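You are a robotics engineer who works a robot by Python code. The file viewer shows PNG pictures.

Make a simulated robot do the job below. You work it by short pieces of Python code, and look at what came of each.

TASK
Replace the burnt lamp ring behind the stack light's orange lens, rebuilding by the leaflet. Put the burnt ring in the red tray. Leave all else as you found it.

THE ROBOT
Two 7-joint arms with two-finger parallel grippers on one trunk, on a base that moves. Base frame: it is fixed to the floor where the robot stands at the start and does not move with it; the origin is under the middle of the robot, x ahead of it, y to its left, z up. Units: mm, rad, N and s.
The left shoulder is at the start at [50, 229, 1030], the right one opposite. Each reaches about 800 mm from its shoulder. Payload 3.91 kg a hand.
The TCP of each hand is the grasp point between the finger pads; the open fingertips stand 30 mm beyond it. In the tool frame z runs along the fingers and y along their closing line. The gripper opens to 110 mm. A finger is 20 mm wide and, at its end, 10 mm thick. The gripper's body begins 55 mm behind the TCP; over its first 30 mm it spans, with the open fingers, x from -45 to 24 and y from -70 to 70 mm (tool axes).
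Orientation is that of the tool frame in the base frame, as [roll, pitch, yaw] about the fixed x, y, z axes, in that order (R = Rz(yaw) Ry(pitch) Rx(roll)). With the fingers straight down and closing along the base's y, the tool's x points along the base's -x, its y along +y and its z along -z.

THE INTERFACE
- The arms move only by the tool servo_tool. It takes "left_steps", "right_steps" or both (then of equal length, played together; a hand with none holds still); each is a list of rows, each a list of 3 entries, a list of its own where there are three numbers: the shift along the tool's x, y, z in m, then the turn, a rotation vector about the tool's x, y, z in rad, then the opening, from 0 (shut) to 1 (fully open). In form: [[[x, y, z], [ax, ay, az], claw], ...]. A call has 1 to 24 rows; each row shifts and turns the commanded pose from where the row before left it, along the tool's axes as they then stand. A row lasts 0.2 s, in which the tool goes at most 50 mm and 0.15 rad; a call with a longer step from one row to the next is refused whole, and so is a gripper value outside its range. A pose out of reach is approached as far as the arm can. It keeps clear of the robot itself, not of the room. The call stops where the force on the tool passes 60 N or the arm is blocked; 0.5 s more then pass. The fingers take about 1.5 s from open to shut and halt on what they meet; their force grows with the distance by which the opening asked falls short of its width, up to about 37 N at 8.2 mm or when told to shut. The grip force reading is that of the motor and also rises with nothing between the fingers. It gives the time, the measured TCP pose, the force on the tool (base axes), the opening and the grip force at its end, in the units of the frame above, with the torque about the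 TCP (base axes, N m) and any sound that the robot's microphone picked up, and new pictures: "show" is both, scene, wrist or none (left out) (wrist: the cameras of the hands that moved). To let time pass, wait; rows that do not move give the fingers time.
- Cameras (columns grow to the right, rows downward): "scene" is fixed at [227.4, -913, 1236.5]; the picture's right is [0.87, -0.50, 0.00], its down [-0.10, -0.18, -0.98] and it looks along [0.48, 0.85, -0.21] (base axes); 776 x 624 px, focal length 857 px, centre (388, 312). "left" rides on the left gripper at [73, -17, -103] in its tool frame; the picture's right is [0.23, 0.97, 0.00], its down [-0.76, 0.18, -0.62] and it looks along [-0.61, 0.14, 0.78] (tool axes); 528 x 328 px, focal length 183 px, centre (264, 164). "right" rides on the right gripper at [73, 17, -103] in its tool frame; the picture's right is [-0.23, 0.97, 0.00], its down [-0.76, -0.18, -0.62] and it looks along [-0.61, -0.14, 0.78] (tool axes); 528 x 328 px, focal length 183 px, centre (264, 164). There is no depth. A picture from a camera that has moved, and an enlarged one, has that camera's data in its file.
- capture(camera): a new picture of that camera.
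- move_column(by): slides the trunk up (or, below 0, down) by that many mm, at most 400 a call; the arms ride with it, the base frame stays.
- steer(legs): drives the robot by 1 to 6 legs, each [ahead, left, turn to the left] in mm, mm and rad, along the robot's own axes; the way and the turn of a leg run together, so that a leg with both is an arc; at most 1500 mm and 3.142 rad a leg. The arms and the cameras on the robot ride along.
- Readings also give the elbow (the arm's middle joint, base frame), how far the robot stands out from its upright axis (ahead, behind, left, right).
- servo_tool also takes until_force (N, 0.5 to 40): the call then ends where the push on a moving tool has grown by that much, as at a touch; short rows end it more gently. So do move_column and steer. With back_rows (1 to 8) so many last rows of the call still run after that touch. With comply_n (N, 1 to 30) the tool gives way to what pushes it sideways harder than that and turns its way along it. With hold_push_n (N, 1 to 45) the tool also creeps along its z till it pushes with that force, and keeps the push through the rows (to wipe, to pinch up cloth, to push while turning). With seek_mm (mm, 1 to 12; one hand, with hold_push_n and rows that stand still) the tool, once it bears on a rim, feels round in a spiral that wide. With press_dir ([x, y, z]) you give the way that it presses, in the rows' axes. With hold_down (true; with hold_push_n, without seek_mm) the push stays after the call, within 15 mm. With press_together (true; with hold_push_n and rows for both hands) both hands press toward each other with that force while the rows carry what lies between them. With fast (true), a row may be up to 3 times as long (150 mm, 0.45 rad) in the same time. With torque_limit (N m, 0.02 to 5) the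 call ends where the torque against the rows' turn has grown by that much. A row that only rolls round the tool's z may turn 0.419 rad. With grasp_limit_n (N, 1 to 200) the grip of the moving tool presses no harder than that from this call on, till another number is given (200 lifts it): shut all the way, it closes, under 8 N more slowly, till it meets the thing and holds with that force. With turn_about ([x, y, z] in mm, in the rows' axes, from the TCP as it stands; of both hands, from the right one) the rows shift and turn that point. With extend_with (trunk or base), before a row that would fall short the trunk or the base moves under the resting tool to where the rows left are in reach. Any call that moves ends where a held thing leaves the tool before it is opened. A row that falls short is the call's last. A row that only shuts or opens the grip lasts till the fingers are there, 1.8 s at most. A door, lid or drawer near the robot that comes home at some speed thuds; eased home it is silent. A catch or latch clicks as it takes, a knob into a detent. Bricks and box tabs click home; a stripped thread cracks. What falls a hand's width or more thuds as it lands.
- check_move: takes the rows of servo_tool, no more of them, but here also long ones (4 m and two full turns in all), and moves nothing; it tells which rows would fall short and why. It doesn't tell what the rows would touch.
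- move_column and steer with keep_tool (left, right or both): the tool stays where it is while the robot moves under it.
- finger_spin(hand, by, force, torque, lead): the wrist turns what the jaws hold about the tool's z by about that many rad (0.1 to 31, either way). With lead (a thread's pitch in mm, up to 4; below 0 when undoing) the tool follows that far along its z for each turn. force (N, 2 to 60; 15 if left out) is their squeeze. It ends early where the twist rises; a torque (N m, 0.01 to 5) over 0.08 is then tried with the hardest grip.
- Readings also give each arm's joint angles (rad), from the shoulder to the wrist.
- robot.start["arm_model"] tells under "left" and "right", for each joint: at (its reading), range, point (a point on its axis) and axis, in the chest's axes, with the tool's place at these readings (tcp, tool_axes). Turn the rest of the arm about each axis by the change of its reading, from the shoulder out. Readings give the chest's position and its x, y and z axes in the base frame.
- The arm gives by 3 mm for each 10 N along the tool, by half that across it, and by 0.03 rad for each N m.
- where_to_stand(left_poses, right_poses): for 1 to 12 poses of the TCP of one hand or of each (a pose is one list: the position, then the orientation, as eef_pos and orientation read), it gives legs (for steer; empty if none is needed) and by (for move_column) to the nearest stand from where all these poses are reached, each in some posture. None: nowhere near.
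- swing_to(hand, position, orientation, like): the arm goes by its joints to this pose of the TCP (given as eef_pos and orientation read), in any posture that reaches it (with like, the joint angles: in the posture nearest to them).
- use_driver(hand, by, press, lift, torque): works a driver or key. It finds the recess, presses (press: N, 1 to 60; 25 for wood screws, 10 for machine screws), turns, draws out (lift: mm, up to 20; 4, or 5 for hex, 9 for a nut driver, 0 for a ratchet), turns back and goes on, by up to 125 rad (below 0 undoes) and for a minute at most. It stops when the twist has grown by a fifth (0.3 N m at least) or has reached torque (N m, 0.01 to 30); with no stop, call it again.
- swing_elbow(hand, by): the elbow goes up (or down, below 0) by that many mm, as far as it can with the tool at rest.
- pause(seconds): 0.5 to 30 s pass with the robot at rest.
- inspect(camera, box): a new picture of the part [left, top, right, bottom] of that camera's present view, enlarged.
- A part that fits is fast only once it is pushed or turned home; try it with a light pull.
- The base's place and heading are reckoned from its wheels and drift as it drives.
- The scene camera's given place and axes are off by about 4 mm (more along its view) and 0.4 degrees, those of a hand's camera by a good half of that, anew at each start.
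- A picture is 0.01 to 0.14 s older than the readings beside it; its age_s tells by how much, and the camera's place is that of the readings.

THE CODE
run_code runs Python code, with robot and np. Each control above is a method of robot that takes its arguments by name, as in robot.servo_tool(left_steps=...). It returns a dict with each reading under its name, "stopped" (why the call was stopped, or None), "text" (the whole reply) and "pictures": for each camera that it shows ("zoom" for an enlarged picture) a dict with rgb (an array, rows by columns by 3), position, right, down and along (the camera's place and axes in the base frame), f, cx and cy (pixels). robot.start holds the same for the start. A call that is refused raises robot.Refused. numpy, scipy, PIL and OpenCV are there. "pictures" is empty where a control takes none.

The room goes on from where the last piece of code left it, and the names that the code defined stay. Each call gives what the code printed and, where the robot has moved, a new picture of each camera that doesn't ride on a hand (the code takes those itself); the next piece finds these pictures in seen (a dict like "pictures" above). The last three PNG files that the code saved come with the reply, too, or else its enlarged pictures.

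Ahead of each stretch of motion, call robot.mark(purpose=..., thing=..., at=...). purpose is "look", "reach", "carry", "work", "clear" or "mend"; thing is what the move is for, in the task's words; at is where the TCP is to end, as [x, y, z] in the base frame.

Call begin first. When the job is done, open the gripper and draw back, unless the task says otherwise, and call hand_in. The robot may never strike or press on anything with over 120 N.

Request:
begin()

```text
The code runs in /workdir/runs/start0.
time: 0.0
left_eef_pos: [481.3, -4.3, 1142.9]
left_orientation: [3.141, -0.001, -3.141]
left_ft_force: [-0.1, 0.3, -0.1]
left_ft_torque: [-0.02, 0.02, 0.0]
left_width: 110.2
left_finger_force: 0.0
left_joint angles: [2.138, -0.019, -1.466, 0.815, -1.189, 2.011, -2.189]
left_elbow: [310.6, 205.7, 1196.6]
right_eef_pos: [314.6, -436.4, 1212.2]
right_orientation: [-3.141, 0.0, 3.141]
right_ft_force: [0.0, 0.1, 0.0]
right_ft_torque: [0.03, -0.01, 0.03]
right_width: 109.9
right_finger_force: 0.1
right_joint angles: [0.084, 2.393, 0.281, 1.346, 2.375, -2.011, 0.052]
right_elbow: [51.7, -436.9, 1262.4]
trunk travel left (down, up): [-250.0, 253.0]
robot x, y, heading: [-2.5, 1.6, 0.002]
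stands out: [528.0, 295.0, 295.0, 506.0]
chest position: [-0.0, -0.1, 1029.2]
chest axes: [[1.0, 0.0, 0.0], [0.0, 1.0, 0.0], [0.0, 0.0, 1.0]]
at 0 s; pictures: scene
```

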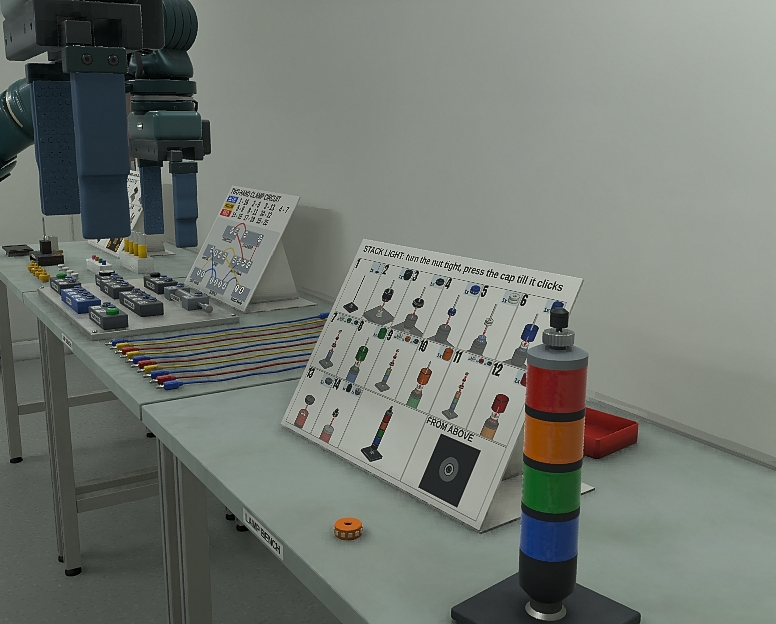

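```python
import numpy as np
from PIL import Image
print(robot.start.keys())
print(robot.start['arm_model'])
def sv(p,name,scale=1):
    im=Image.fromarray(np.asarray(p['rgb']).astype(np.uint8))
    if scale!=1: im=im.resize((int(im.width*scale),int(im.height*scale)),Image.LANCZOS)
    im.save(name)
r=robot.inspect(camera='scene',box=[280,230,600,530]); sv(r['pictures']['zoom'],'a.png')
print({k:v for k,v in r['pictures']['zoom'].items() if k!='rgb'}, r['pictures']['zoom']['rgb'].shape)
r=robot.capture(camera='left'); sv(r['pictures']['left'],'b.png',2)
r=robot.capture(camera='right'); sv(r['pictures']['right'],'c.png',2)
```

```text
dict_keys(['stopped', 'text', 'time', 'left_eef_pos', 'left_orientation', 'left_ft_force', 'left_ft_torque', 'left_width', 'left_finger_force', 'left_joint angles', 'left_elbow', 'right_eef_pos', 'right_orientation', 'right_ft_force', 'right_ft_torque', 'right_width', 'right_finger_force', 'right_joint angles', 'right_elbow', 'trunk travel left (down, up)', 'robot x, y, heading', 'stands out', 'chest position', 'chest axes', 'pictures', 'arm_model'])
{'left': {'at': [2.13873, -0.01902, -1.4659, 0.81507, -1.18839, 2.00992, -2.18899], 'range': [[-1.15192, 2.96706], [-0.40143, 2.56563], [-2.56563, 2.56563], [0.03491, 2.51327], [-2.86234, 2.86234], [-2.00713, 2.00713], [-3.00197, 3.00197]], 'point': [[50.0, 164.6, 0.0], [50.0, 229.0, 0.0], [128.4, 227.2, 50.0], [309.8, 203.2, 168.3], [373.5, 145.8, 215.9], [480.7, -4.4, 302.7], [480.8, -4.5, 247.7]], 'axis': [[0.0, -1.0, 0.0], [-0.5379, 0.0, 0.843], [-0.8429, 0.0191, -0.5378], [0.5333, -0.1046, -0.8395], [-0.5255, 0.7367, -0.4256], [0.814, 0.5808, 0.0002], [-0.0005, 0.0003, 1.0]], 'slides': [False, False, False, False, False, False, False], 'tcp': [480.8, -4.5, 112.7], 'tool_axes': [[-1.0, -0.0016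, -0.0005], [-0.0016, 1.0, -0.0003], [0.0005, -0.0003, -1.0]]}, 'right': {'at': [0.08447, 2.39302, 0.2817, 1.34635, 2.37557, -2.00992, 0.05306], 'range': [[-1.15192, 2.96706], [-0.40143, 2.56563], [-2.56563, 2.56563], [0.03491, 2.51327], [-2.86234, 2.86234], [-2.00713, 2.00713], [-3.00197, 3.00197]], 'point': [[50.0, -164.6, 0.0], [50.0, -229.0, 0.0], [44.2, -292.3, 67.9], [49.6, -435.9, 231.7], [131.0, -445.6, 285.6], [315.4, -436.0, 372.4], [315.4, -435.9, 317.4]], 'axis': [[0.0, -1.0, 0.0], [-0.9964, 0.0, -0.0845], [-0.0619, -0.6806, 0.73], [-0.3323, 0.7037, 0.628], [0.9038, 0.0471, 0.4254], [0.0524, -0.9986, -0.0008], [0.0002, 0.0008, -1.0]], 'slides': [False, False, False, False, False, False, False], 'tcp': [315.4, -435.8, 182.4], 'tool_axes': [[-1.0, 0.0006, -0.0002], [0.0006, 1.0, 0.0008], [0.0002, 0.0008, -1.0]]}}
{'position': array([ 227.4, -913. , 1236.5]), 'right': array([ 0.8685, -0.4958,  0.    ]), 'down': array([-0.1035, -0.1813, -0.978 ]), 'along': array([ 0.4848,  0.8493, -0.2088]), 'f': 1783.0, 'cx': 279.8, 'cy': 170.6, 'age_s': 0.054} (624, 776, 3)
at 0 s; pictures: a.png, b.png, c.png
```

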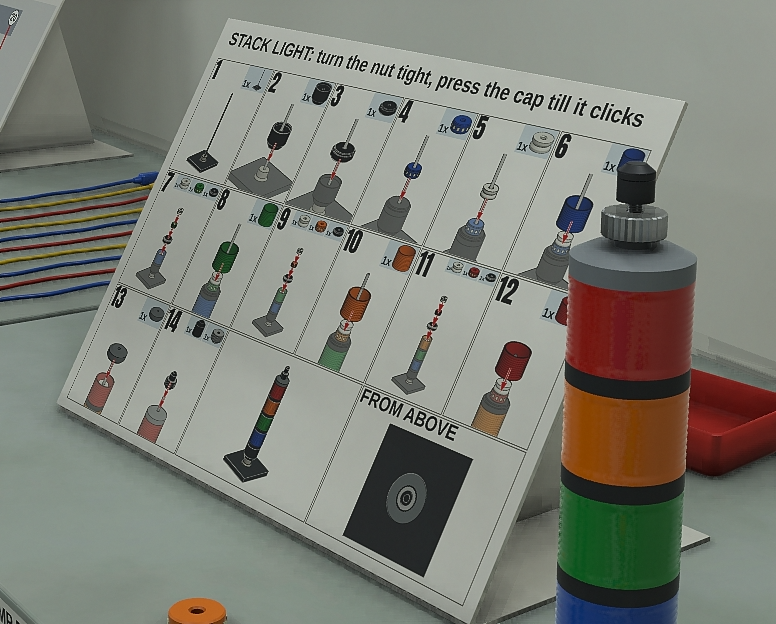

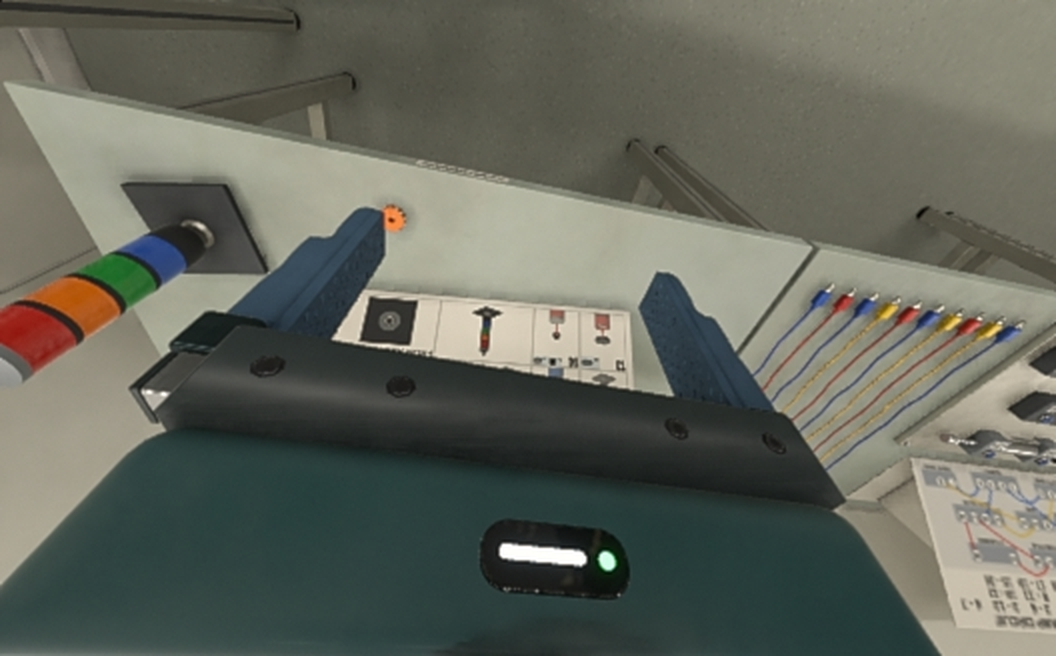

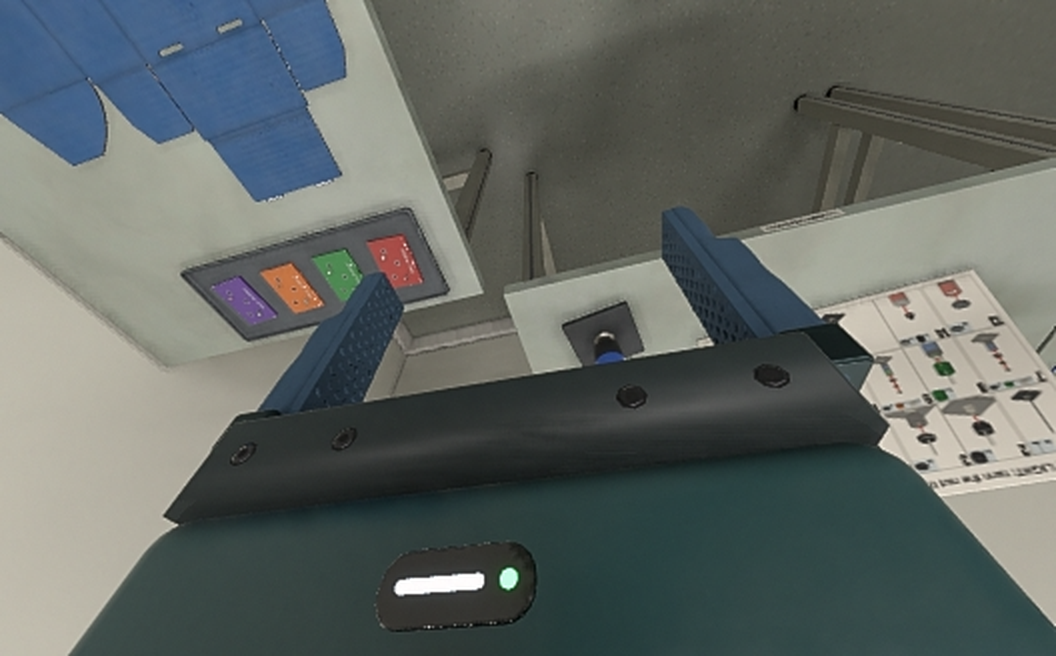

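```python
def zoom(cam,box,name,scale=1):
    r=robot.inspect(camera=cam,box=box); p=r['pictures']['zoom']; sv(p,name,scale); return p
zoom('scene',[335,245,455,345],'a.png',1.5)
zoom('scene',[445,260,575,365],'b.png',1.5)
zoom('scene',[305,305,425,405],'c.png',1.5)
```

```text
at 0 s; pictures: a.png, b.png, c.png
```

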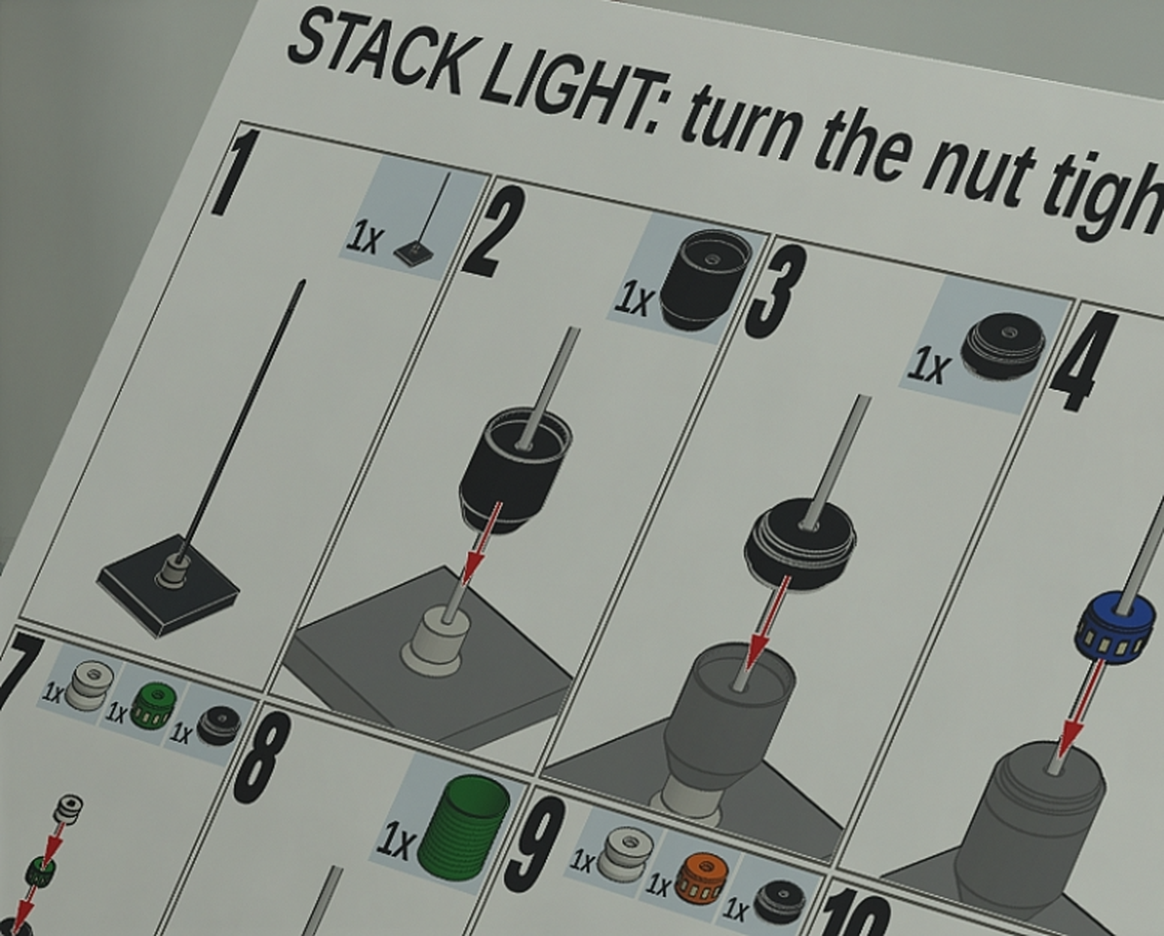

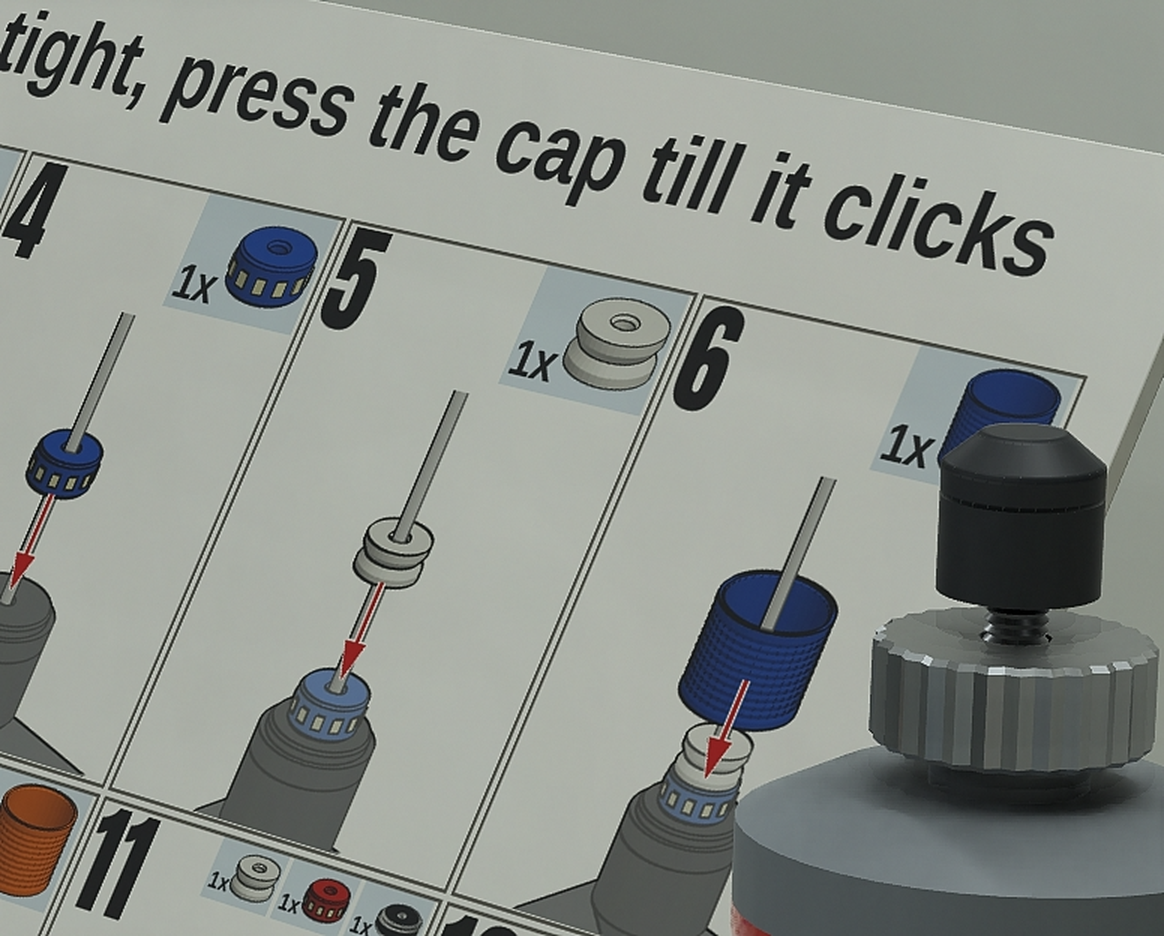

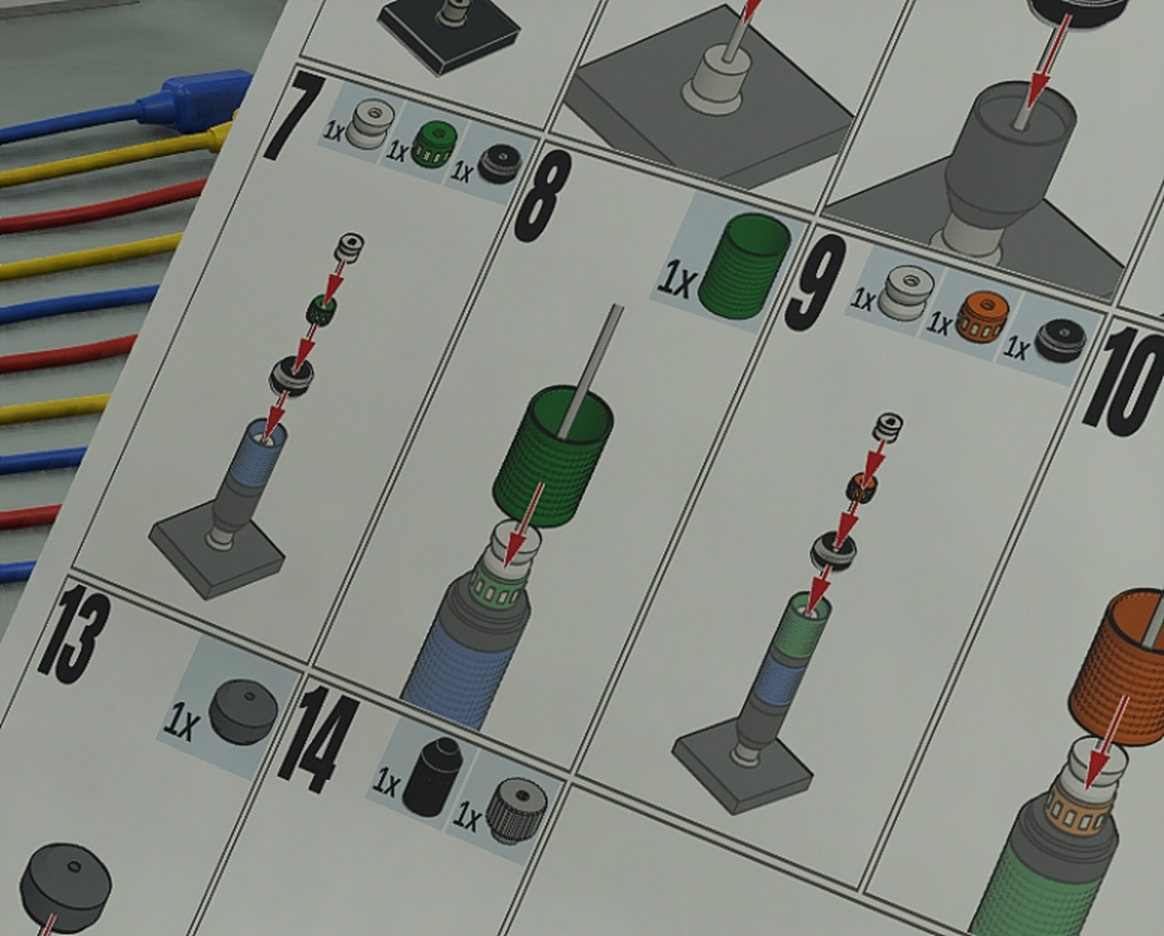

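```python
zoom('scene',[405,330,535,445],'a.png',1.5)
zoom('scene',[285,365,415,470],'b.png',1.5)
zoom('scene',[500,295,610,395],'c.png',1.5)
```

```text
at 0 s; pictures: a.png, b.png, c.png
```

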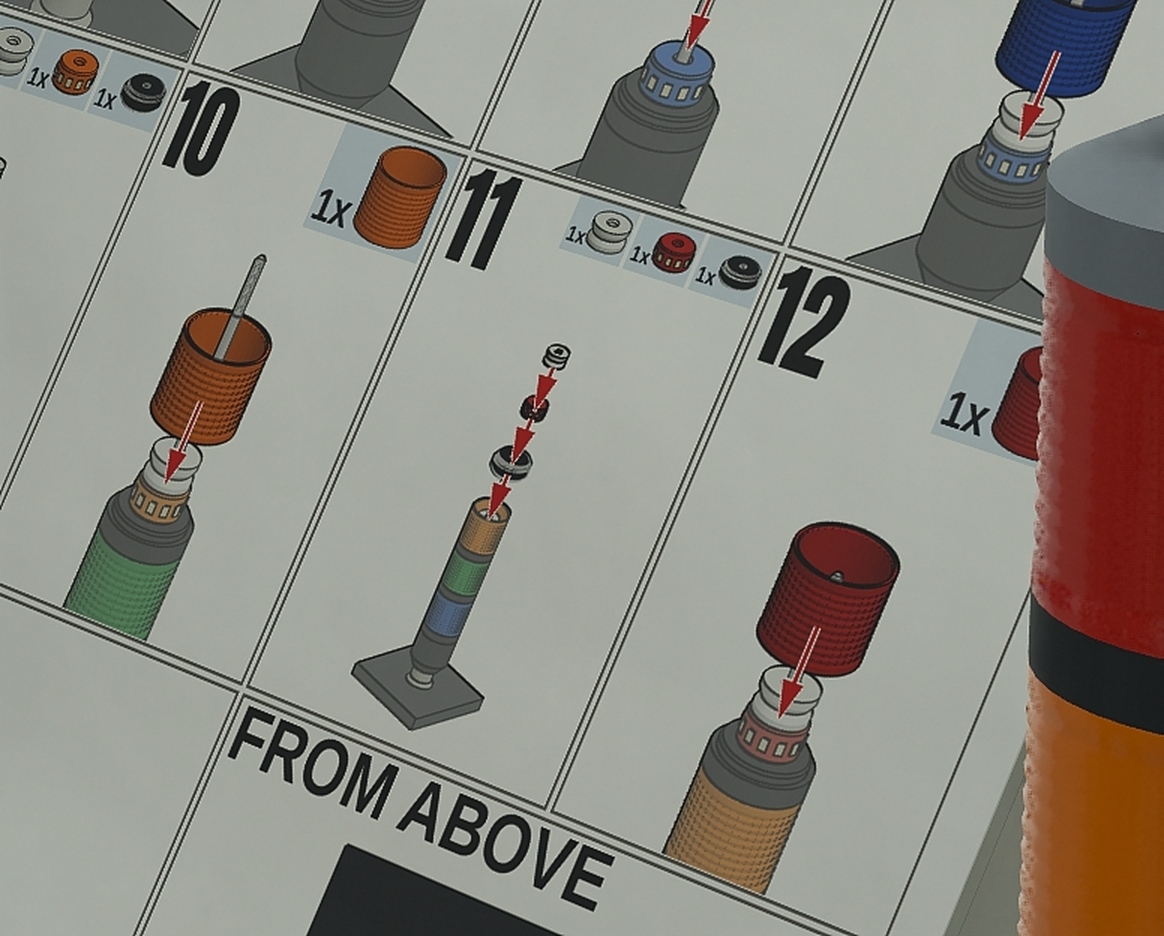

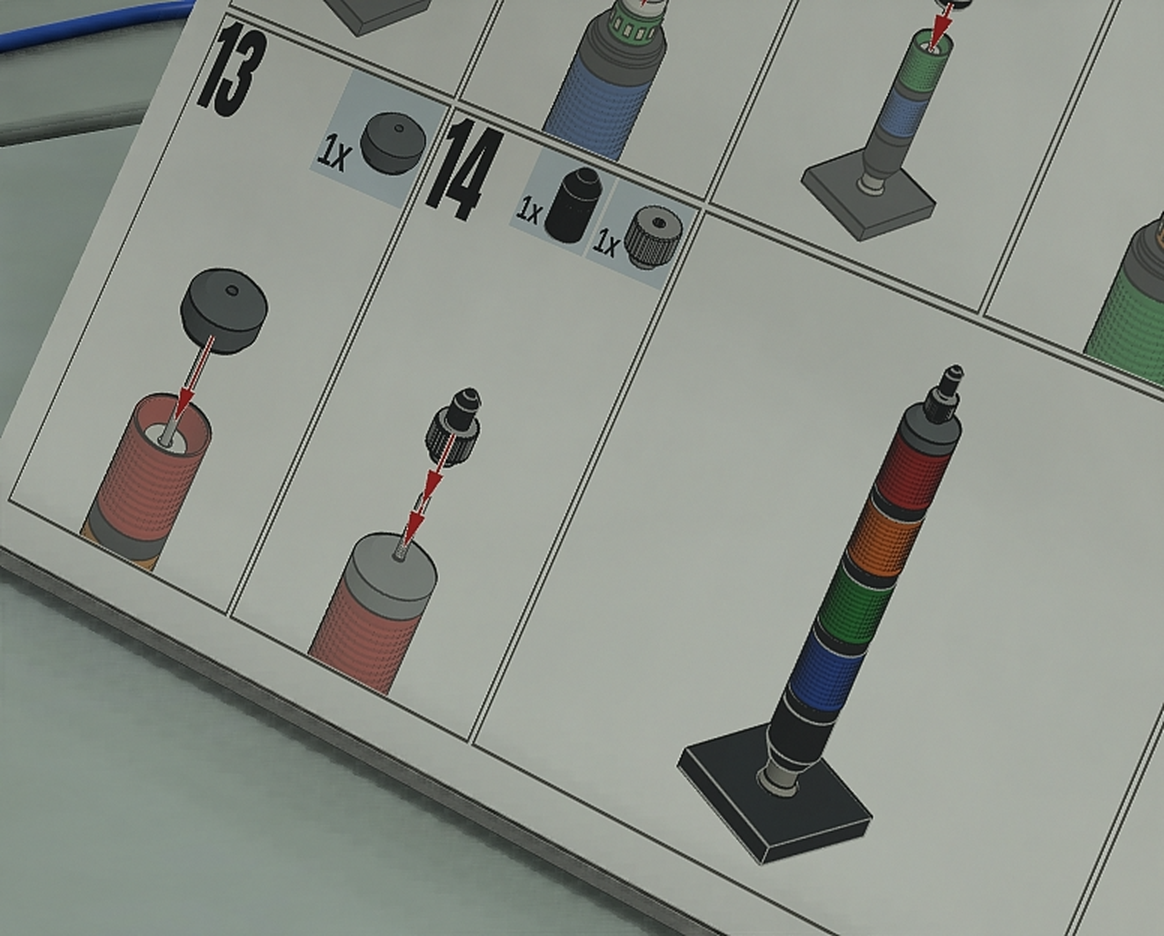

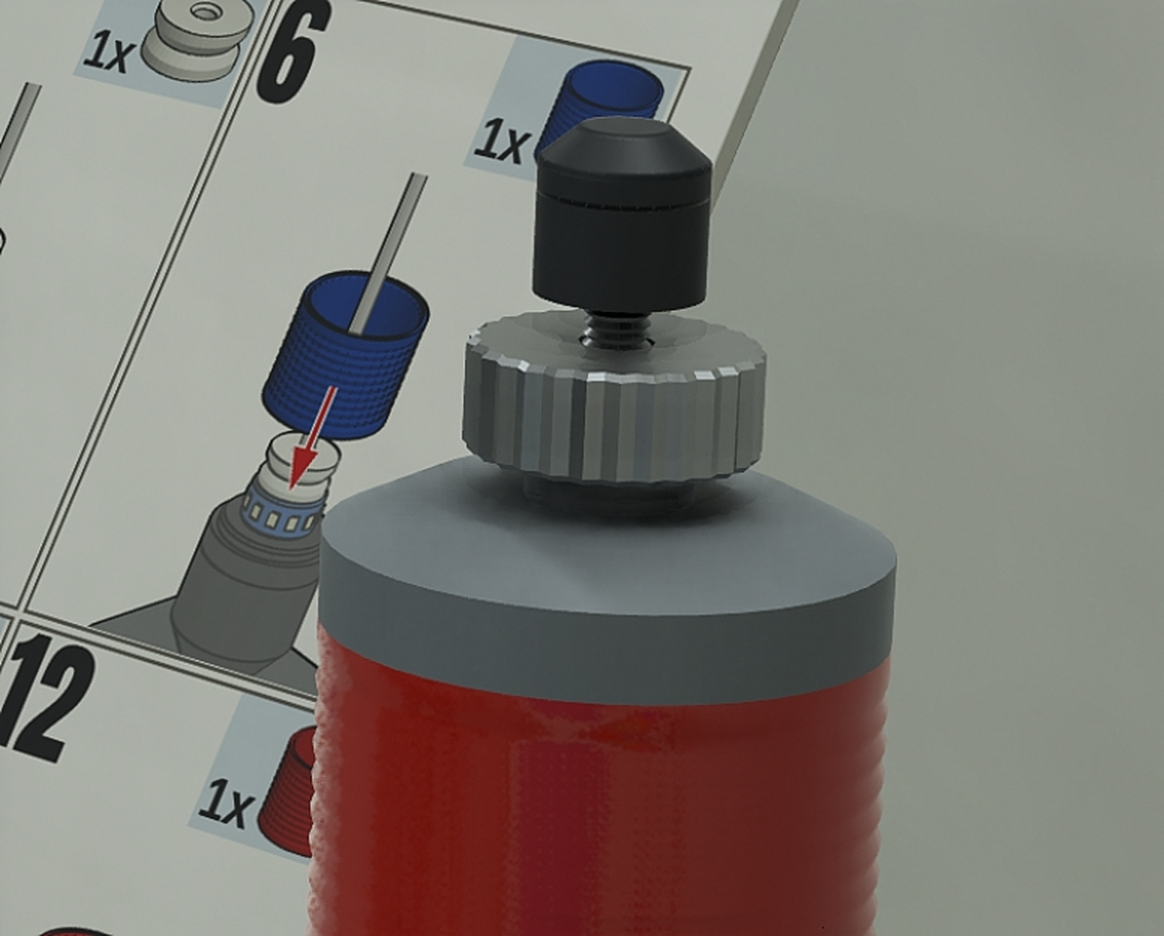

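```python
P={}
P['s_low']=zoom('scene',[440,480,660,624],'a.png',1.5)
P['s_ring']=zoom('scene',[300,490,400,570],'b.png',1.5)
P['s_tray']=zoom('scene',[540,370,680,490],'c.png',1.5)
for k,p in P.items(): print(k,p['rgb'].shape,p['f'],p['cx'],p['cy'])
```

```text
s_low (624, 776, 3) 3023.6 -183.4 -476.5
s_ring (624, 776, 3) 6652.0 682.9 -1379.7
s_tray (624, 776, 3) 4457.5 -766.4 -301.6
at 0 s; pictures: a.png, b.png, c.png
```

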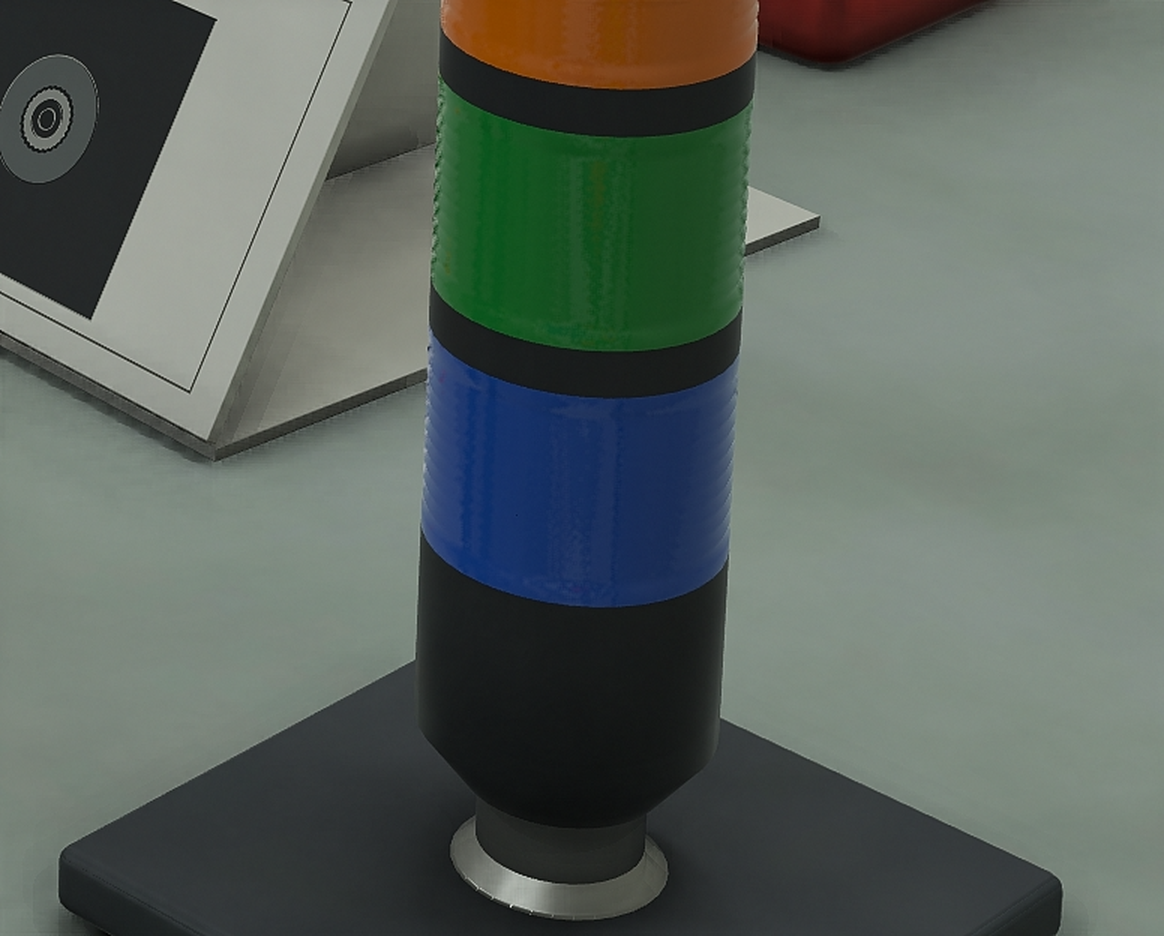

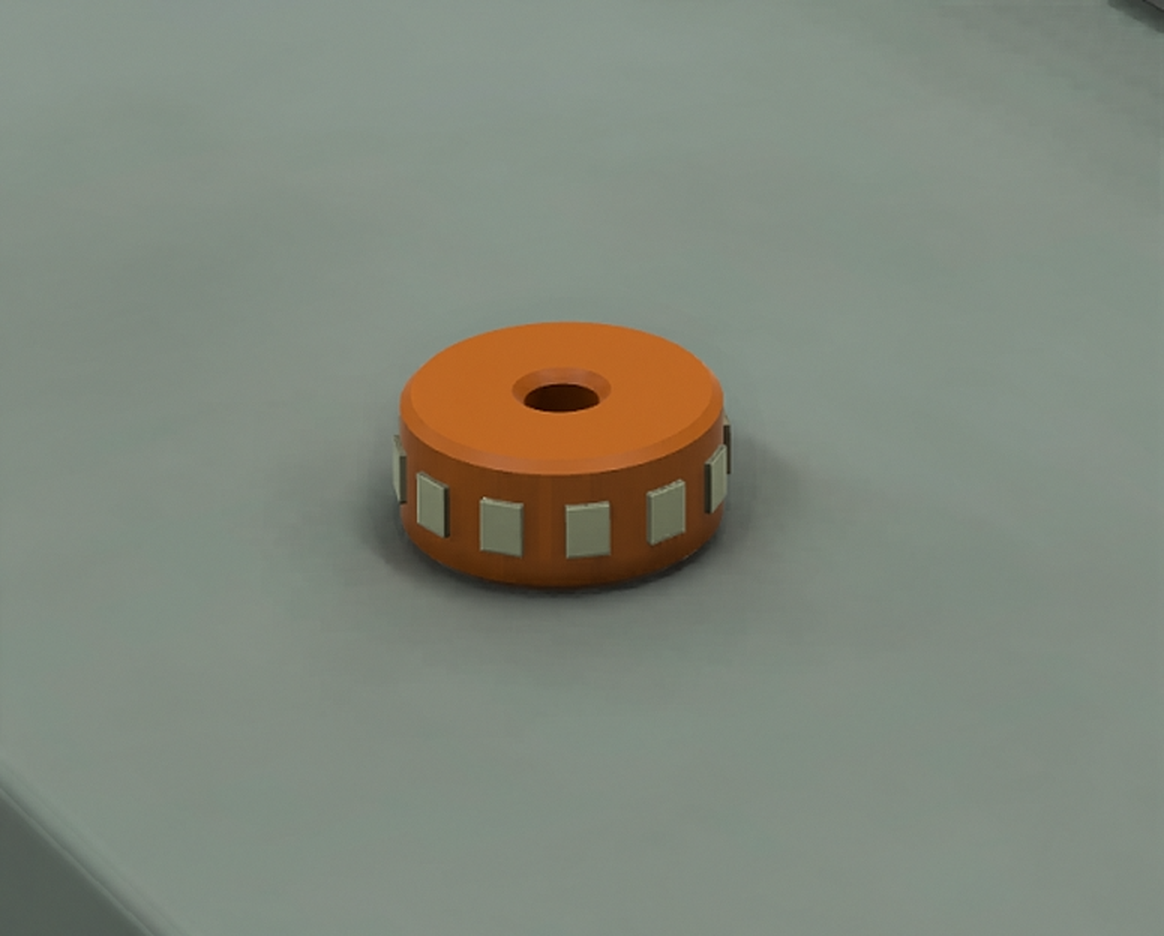

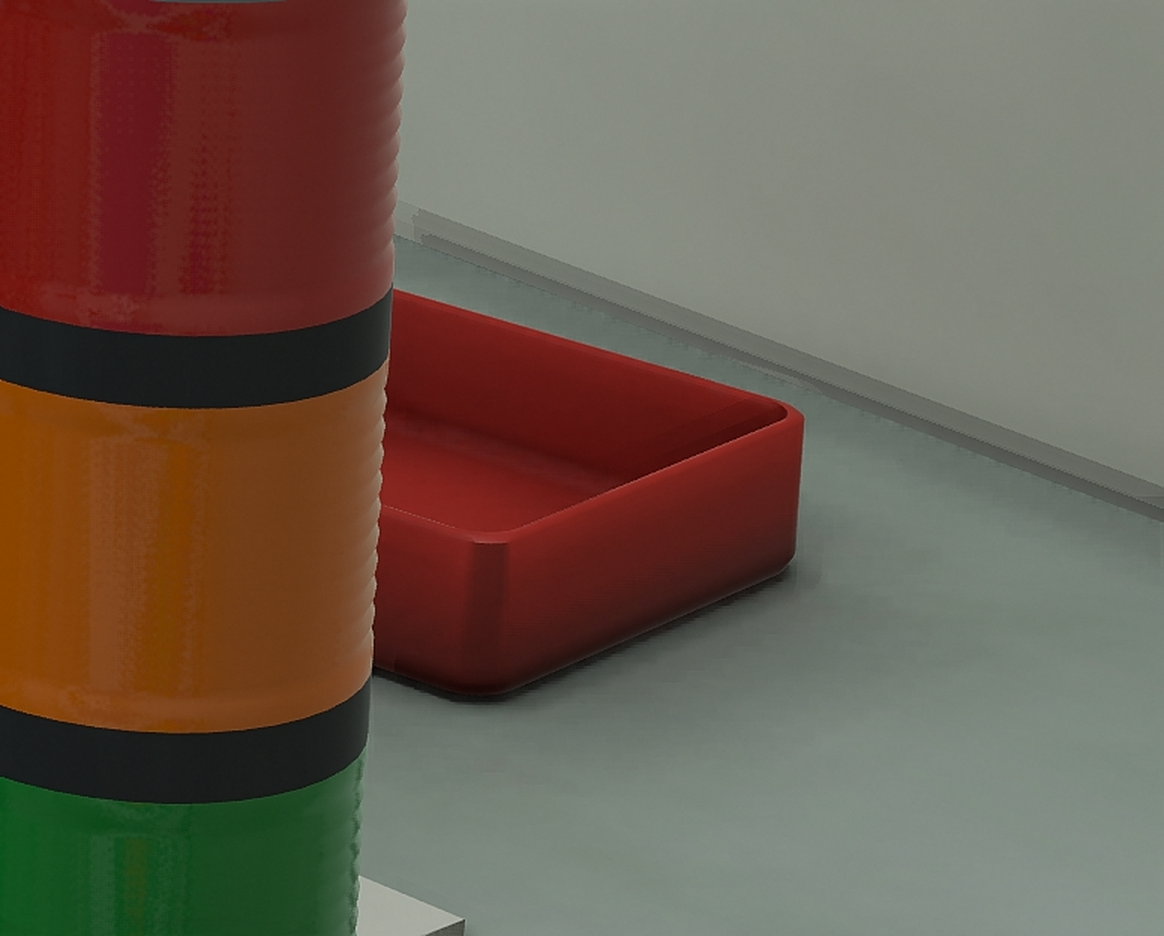

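```python
P['l_base']=zoom('left',[0,70,150,200],'a.png',2)
P['l_ring']=zoom('left',[160,70,260,140],'b.png',2)
P['r_base']=zoom('right',[240,125,370,205],'c.png',2)
for k,p in P.items(): print(k,p['rgb'].shape,p['f'],p['cx'],p['cy'],p['position'])
```

```text
s_low (624, 776, 3) 3023.6 -183.4 -476.5 [ 227.4 -913.  1236.5]
s_ring (624, 776, 3) 6652.0 682.9 -1379.7 [ 227.4 -913.  1236.5]
s_tray (624, 776, 3) 4457.5 -766.4 -301.6 [ 227.4 -913.  1236.5]
l_base (328, 528, 3) 461.7 666.1 237.2 [ 407.5  -22.4 1245.2]
l_ring (328, 528, 3) 857.5 517.0 440.5 [ 407.5  -22.4 1245.2]
r_base (328, 528, 3) 743.3 97.5 159.9 [ 243.2 -418.5 1316.7]
at 0 s; pictures: a.png, b.png, c.png
```

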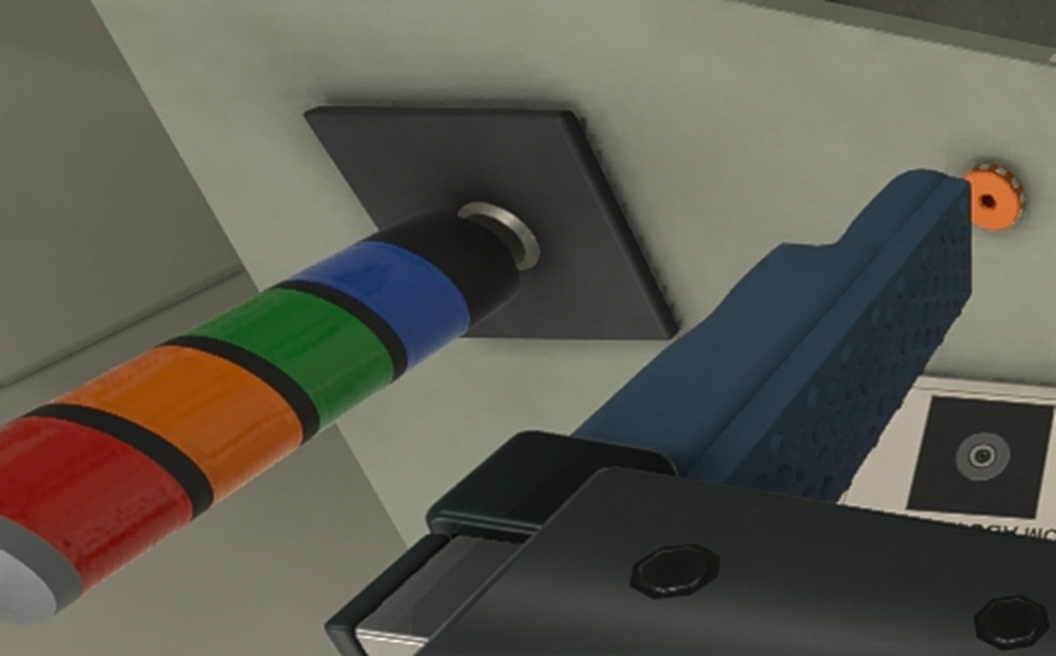

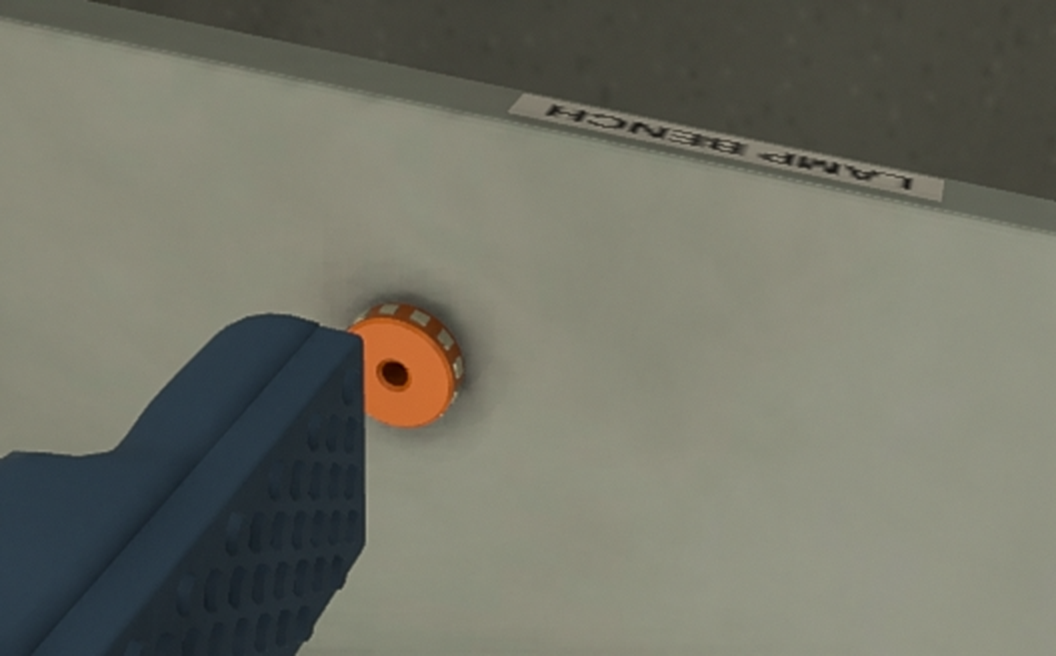

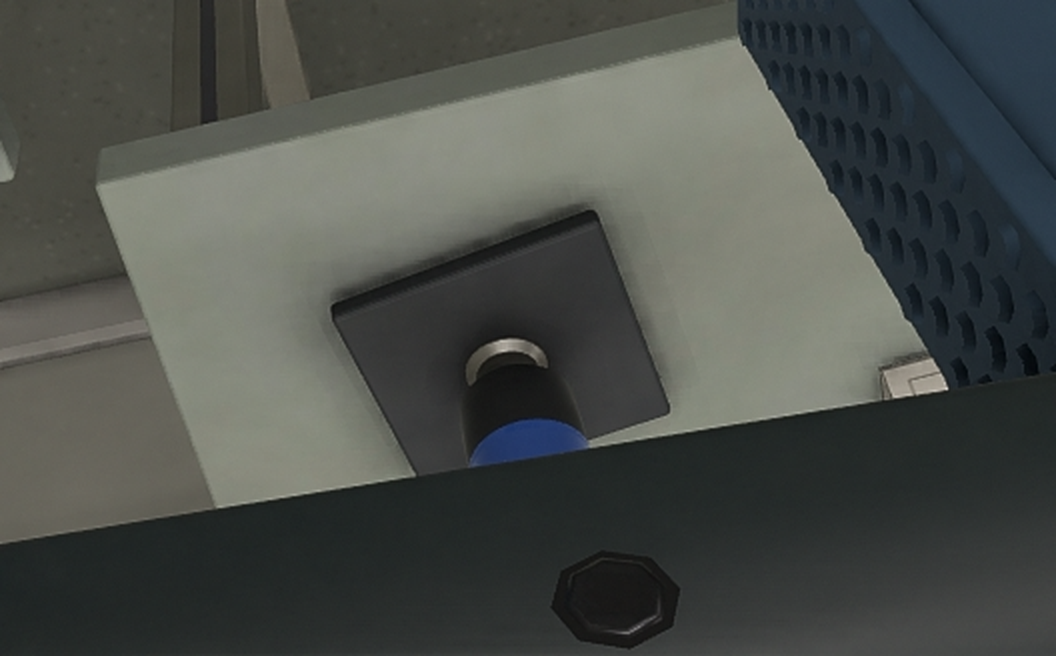

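```python
def ray(p,u,v,s=1):
    u=u/s; v=v/s
    d=np.array(p['along'])+np.array(p['right'])*(u-p['cx'])/p['f']+np.array(p['down'])*(v-p['cy'])/p['f']
    return np.array(p['position'],float), d/np.linalg.norm(d)
def tri(*rays):
    A=np.zeros((3,3)); b=np.zeros(3)
    for o,d in rays:
        M=np.eye(3)-np.outer(d,d); A+=M; b+=M@o
    x=np.linalg.solve(A,b)
    return x.round(1),[round(float(np.linalg.norm(np.cross(x-o,d))),1) for o,d in rays]
def onz(r,z):
    o,d=r; return (o+d*(z-o[2])/d[2]).round(1)
def proj(p,X,s=1):
    X=np.asarray(X,float)-np.array(p['position'])
    z=X@np.array(p['along'])
    return np.stack([(X@np.array(p['right']))/z*p['f']+p['cx'],(X@np.array(p['down']))/z*p['f']+p['cy']],-1)*s
print('ring',tri(ray(P['s_ring'],562,388,1.5),ray(P['l_ring'],393,374,2)))
print('plate corner near-left',tri(ray(P['s_low'],60,855,1.5),ray(P['l_base'],568,113,2),ray(P['r_base'],595,218,2)))
print('plate corner far-left',tri(ray(P['l_base'],672,338,2),ray(P['r_base'],669,414,2)))
print('plate corner near-right',tri(ray(P['l_base'],304,114,2),ray(P['r_base'],333,317,2)))
print('flange',tri(ray(P['s_low'],559,865,1.5),ray(P['l_base'],498,238,2),ray(P['r_base'],507,373,2)))
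P['s0']=robot.capture(camera='scene')['pictures']['scene']
P['l0']=robot.capture(camera='left')['pictures']['left']
P['r0']=robot.capture(camera='right')['pictures']['right']
```

```text
ring (array([ 615.6, -144.5,  818.6]), [1.0, 1.0])
plate corner near-left (array([ 621. , -335.5,  812.4]), [3.0, 2.9, 1.9])
plate corner far-left (array([ 736.1, -311.6,  812.4]), [1.5, 1.5])
plate corner near-right (array([ 647.1, -451.3,  811.9]), [0.1, 0.1])
flange (array([ 692.2, -381.4,  815.9]), [0.7, 1.4, 0.7])
at 0 s; pictures: none, as the robot has not moved
```

```python
P['s_top']=zoom('scene',[500,295,610,395],'c.png',1.5)
C=np.array([692.2,-381.4])
def at_axis(p,u,v,s,off=0,C=C):
    # intersect with vertical plane through axis (shifted toward the camera by off) perpendicular to view
    o,d=ray(p,u,v,s); n=np.r_[C-o[:2],0]; n/=np.linalg.norm(n)
    t=((np.r_[C,0]-o)@n-off)/(d@n); X=o+t*d
    lat=np.array([n[1],-n[0],0])
    return round(float((X-np.r_[C,0])@lat),2), round(float(X[2]),2)
p=P['s_top']
for n,(u,v,off) in dict(capL=(535,240,0),capR=(710,240,0),captop=(623,131,0),capbot=(620,313,8),nutL=(464,400,0),nutR=(766,400,0),nuttop=(617,342,0),nutbotfront=(612,484,14),lidL=(320,570,0),lidR=(895,600,0),lidtopfront=(608,612,27),lidbotfront=(606,705,27),rodL=(585,325,0),rodR=(651,325,0),neckL=(524,490,0),neckR=(696,495,0),neckbot=(610,520,8)).items():
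    print(n,at_axis(p,u,v,1.5,off))
p=P['s_tray']
for n,(u,v,off) in dict(redbot=(170,336,27),orangetop=(165,407,27),orangebot=(155,732,27),greentop=(150,802,27),R=(390,320,0)).items():
    print(n,at_axis(p,u,v,1.5,off))
p=P['s_low']
for n,(u,v,off) in dict(orangebot=(597,86,27),greentop=(595,135,27),greenbot=(585,350,27),bluetop=(584,397,27),bluebot=(575,605,27),L=(440,50,0),R=(755,75,0),L2=(420,540,0),R2=(728,570,0)).items():
    print(n,at_axis(p,u,v,1.5,off))
Z=803.5
print('tray',onz(ray(P['s_tray'],485,700,1.5),Z),onz(ray(P['s_tray'],795,570,1.5),Z))
for z in (830,835,840): print(z,onz(ray(P['s_tray'],490,542,1.5),z),onz(ray(P['s_tray'],803,412,1.5),z))
print('leaflet',onz(ray(P['s_low'],215,460,1.5),Z),onz(ray(P['s_low'],820,225,1.5),Z),onz(ray(P['s0'],281,427),Z))
print('table edge',onz(ray(P['s0'],141,405),Z),onz(ray(P['s0'],370,622),Z),onz(ray(P['r_base'],98,186,2),Z),onz(ray(P['r_base'],216,506,2),Z), 'back',onz(ray(P['s0'],775,470),Z),onz(ray(P['s0'],640,425),Z))
print('ring', [at_axis(P['s_ring'],u,v,1.5,off,np.array([615.6,-144.5])) for u,v,off in [(400,400,0),(724,400,0),(562,388,0),(562,588,16),(513,388,0),(611,388,0),(524,398,0),(599,398,0),(393,470,0)]])
```

```text
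capL (-5.99, 1081.15)
capR (9.16, 1081.83)
captop (1.24, 1091.32)
capbot (1.64, 1076.7)
nutL (-11.63, 1066.3)
nutR (14.63, 1067.57)
nuttop (1.51, 1072.22)
nutbotfront (1.57, 1062.77)
lidL (-23.77, 1050.0)
lidR (26.59, 1049.92)
lidtopfront (1.66, 1054.7)
lidbotfront (1.83, 1046.43)
rodL (-1.34, 1073.64)
rodR (4.39, 1073.91)
neckL (-6.07, 1058.31)
neckR (8.94, 1058.62)
neckbot (1.54, 1057.99)
redbot (2.98, 1010.39)
orangetop (2.78, 1002.58)
orangebot (3.2, 966.49)
greentop (2.99, 958.6)
R (26.23, 1004.77)
orangebot (1.22, 966.77)
greentop (1.23, 958.64)
greenbot (1.11, 922.46)
bluetop (1.26, 914.46)
bluebot (1.24, 878.56)
L (-24.05, 960.25)
R (26.1, 959.93)
L2 (-24.53, 873.41)
R2 (25.76, 873.23)
tray [1006.8 -113.4  803.5] [1099.3  -94.5  803.5]
830 [1010.4 -108.9  830. ] [1106.6  -87.1  830. ]
835 [1000.8 -118.8  835. ] [1095.8  -97.3  835. ]
840 [ 991.2 -128.7  840. ] [1085.  -107.5  840. ]
leaflet [ 744.5 -211.4  803.5] [ 935.7 -184.7  803.5] [689.1 216.4 803.5]
table edge [534.5 424.2 803.5] [ 557.7 -301.7  803.5] [ 563.8 -534.2  803.5] [ 757.6 -528.2  803.5] back [1182.1 -254.1  803.5] [1158.8  -41.6  803.5]
ring [(-14.22, 818.32), (15.89, 817.57), (0.83, 819.15), (0.62, 807.11), (-3.72, 819.26), (5.38, 819.03), (-2.71, 818.23), (4.26, 818.06), (-14.97, 811.3)]
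at 0 s; pictures: c.png
```

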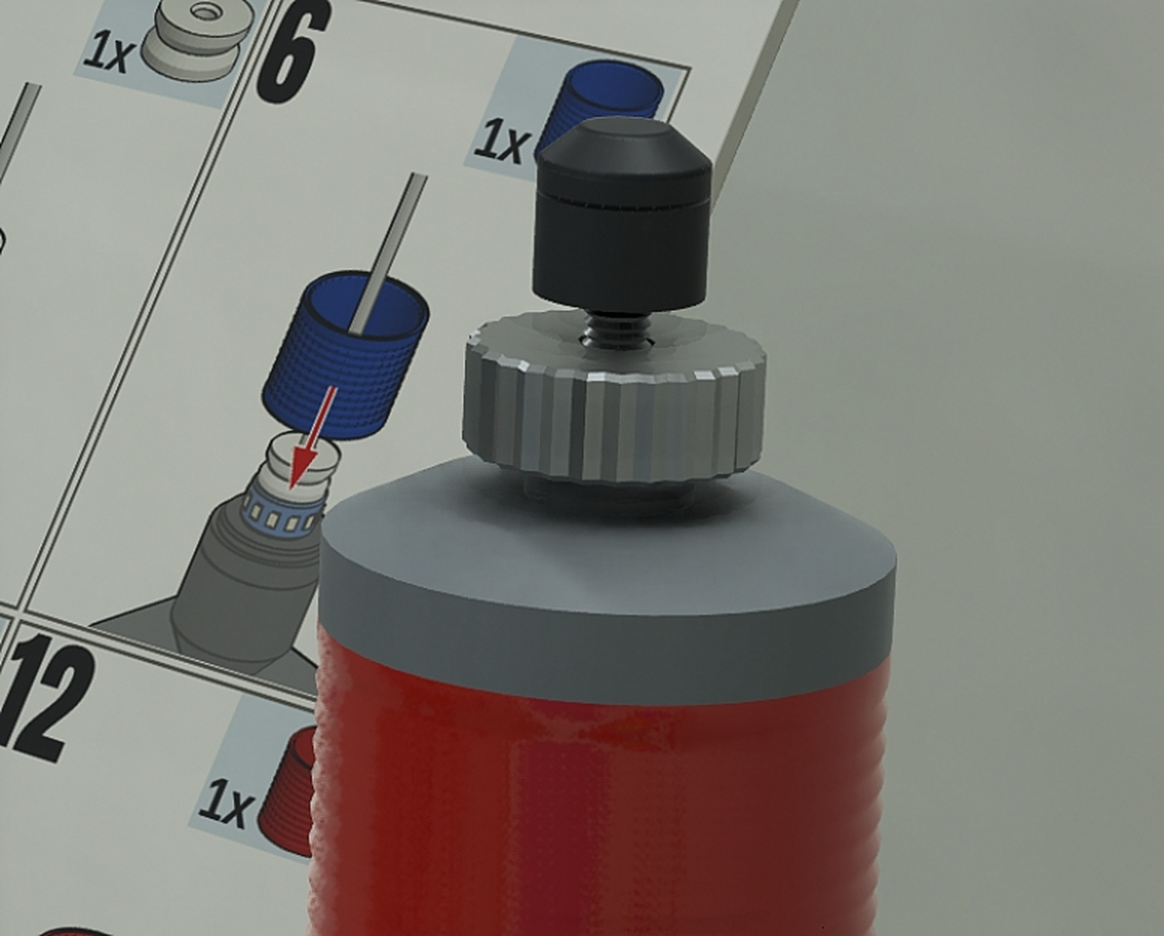

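```python
import time
Z=805
# leaflet plane from bottom edge and top corners
bl=onz(ray(P['s0'],281,427),Z+2); br=onz(ray(P['s0'],481,529),Z+2)
print(bl,br, np.linalg.norm(bl-br))
e=(bl-br)/np.linalg.norm(bl-br)
for name,uv,b in (('tr',(583,279),br),('tl',(362,240),bl)):
    o,d=ray(P['s0'],*uv); t=((b-o)@e)/(d@e); print(name,(o+t*d).round(1))
print('tl by right cam', tri(ray(P['s0'],281,427),ray(P['r0'],973,270,2),ray(P['l0'],632,311,2)))
for uv in [(481,291),(365,0),(170,368),(505,291),(1055,155)]:
    print(uv,onz(ray(P['r0'],*uv,2),Z))
print('legs',[onz(ray(P['r0'],*uv,2),0) for uv in [(486,152),(531,175),(800,102),(833,92)]], [onz(ray(P['l0'],*uv,2),0) for uv in [(296,18),(350,80),(633,143),(662,150),(922,212)]])
zoom('scene',[0,0,300,260],'a.png',1.5)
zoom('scene',[0,300,400,624],'b.png',1.5)
zoom('right',[170,0,528,200],'c.png',2)
```

```text
[685.3 207.3 807. ] [ 747.7 -207.5  807. ] 419.4672812031947
tr [ 899.8 -184.6 1068.8]
tl [ 834.3  229.7 1072. ]
tl by right cam (array([681.1, 196.8, 811. ]), [0.0, 1.7, 1.7])
(481, 291) [ 546.3 -569.   805. ]
(365, 0) [ 175.7 -576.5  805. ]
(170, 368) [  576.7 -1215.1   805. ]
(505, 291) [ 555.4 -530.3  805. ]
(1055, 155) [518.  221.9 805. ]
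legs [array([ 504.6, -621.7,    0. ]), array([ 610.4, -492.5,    0. ]), array([590.2, 363.9,   0. ]), array([585.1, 455.9,   0. ])] [array([ 510.7, -619.6,    0. ]), array([ 618.1, -491.8,    0. ]), array([586.4, 352. ,   0. ]), array([584.2, 448.5,   0. ]), array([ 560.4, 1415.2,    0. ])]
at 0 s; pictures: a.png, b.png, c.png
```

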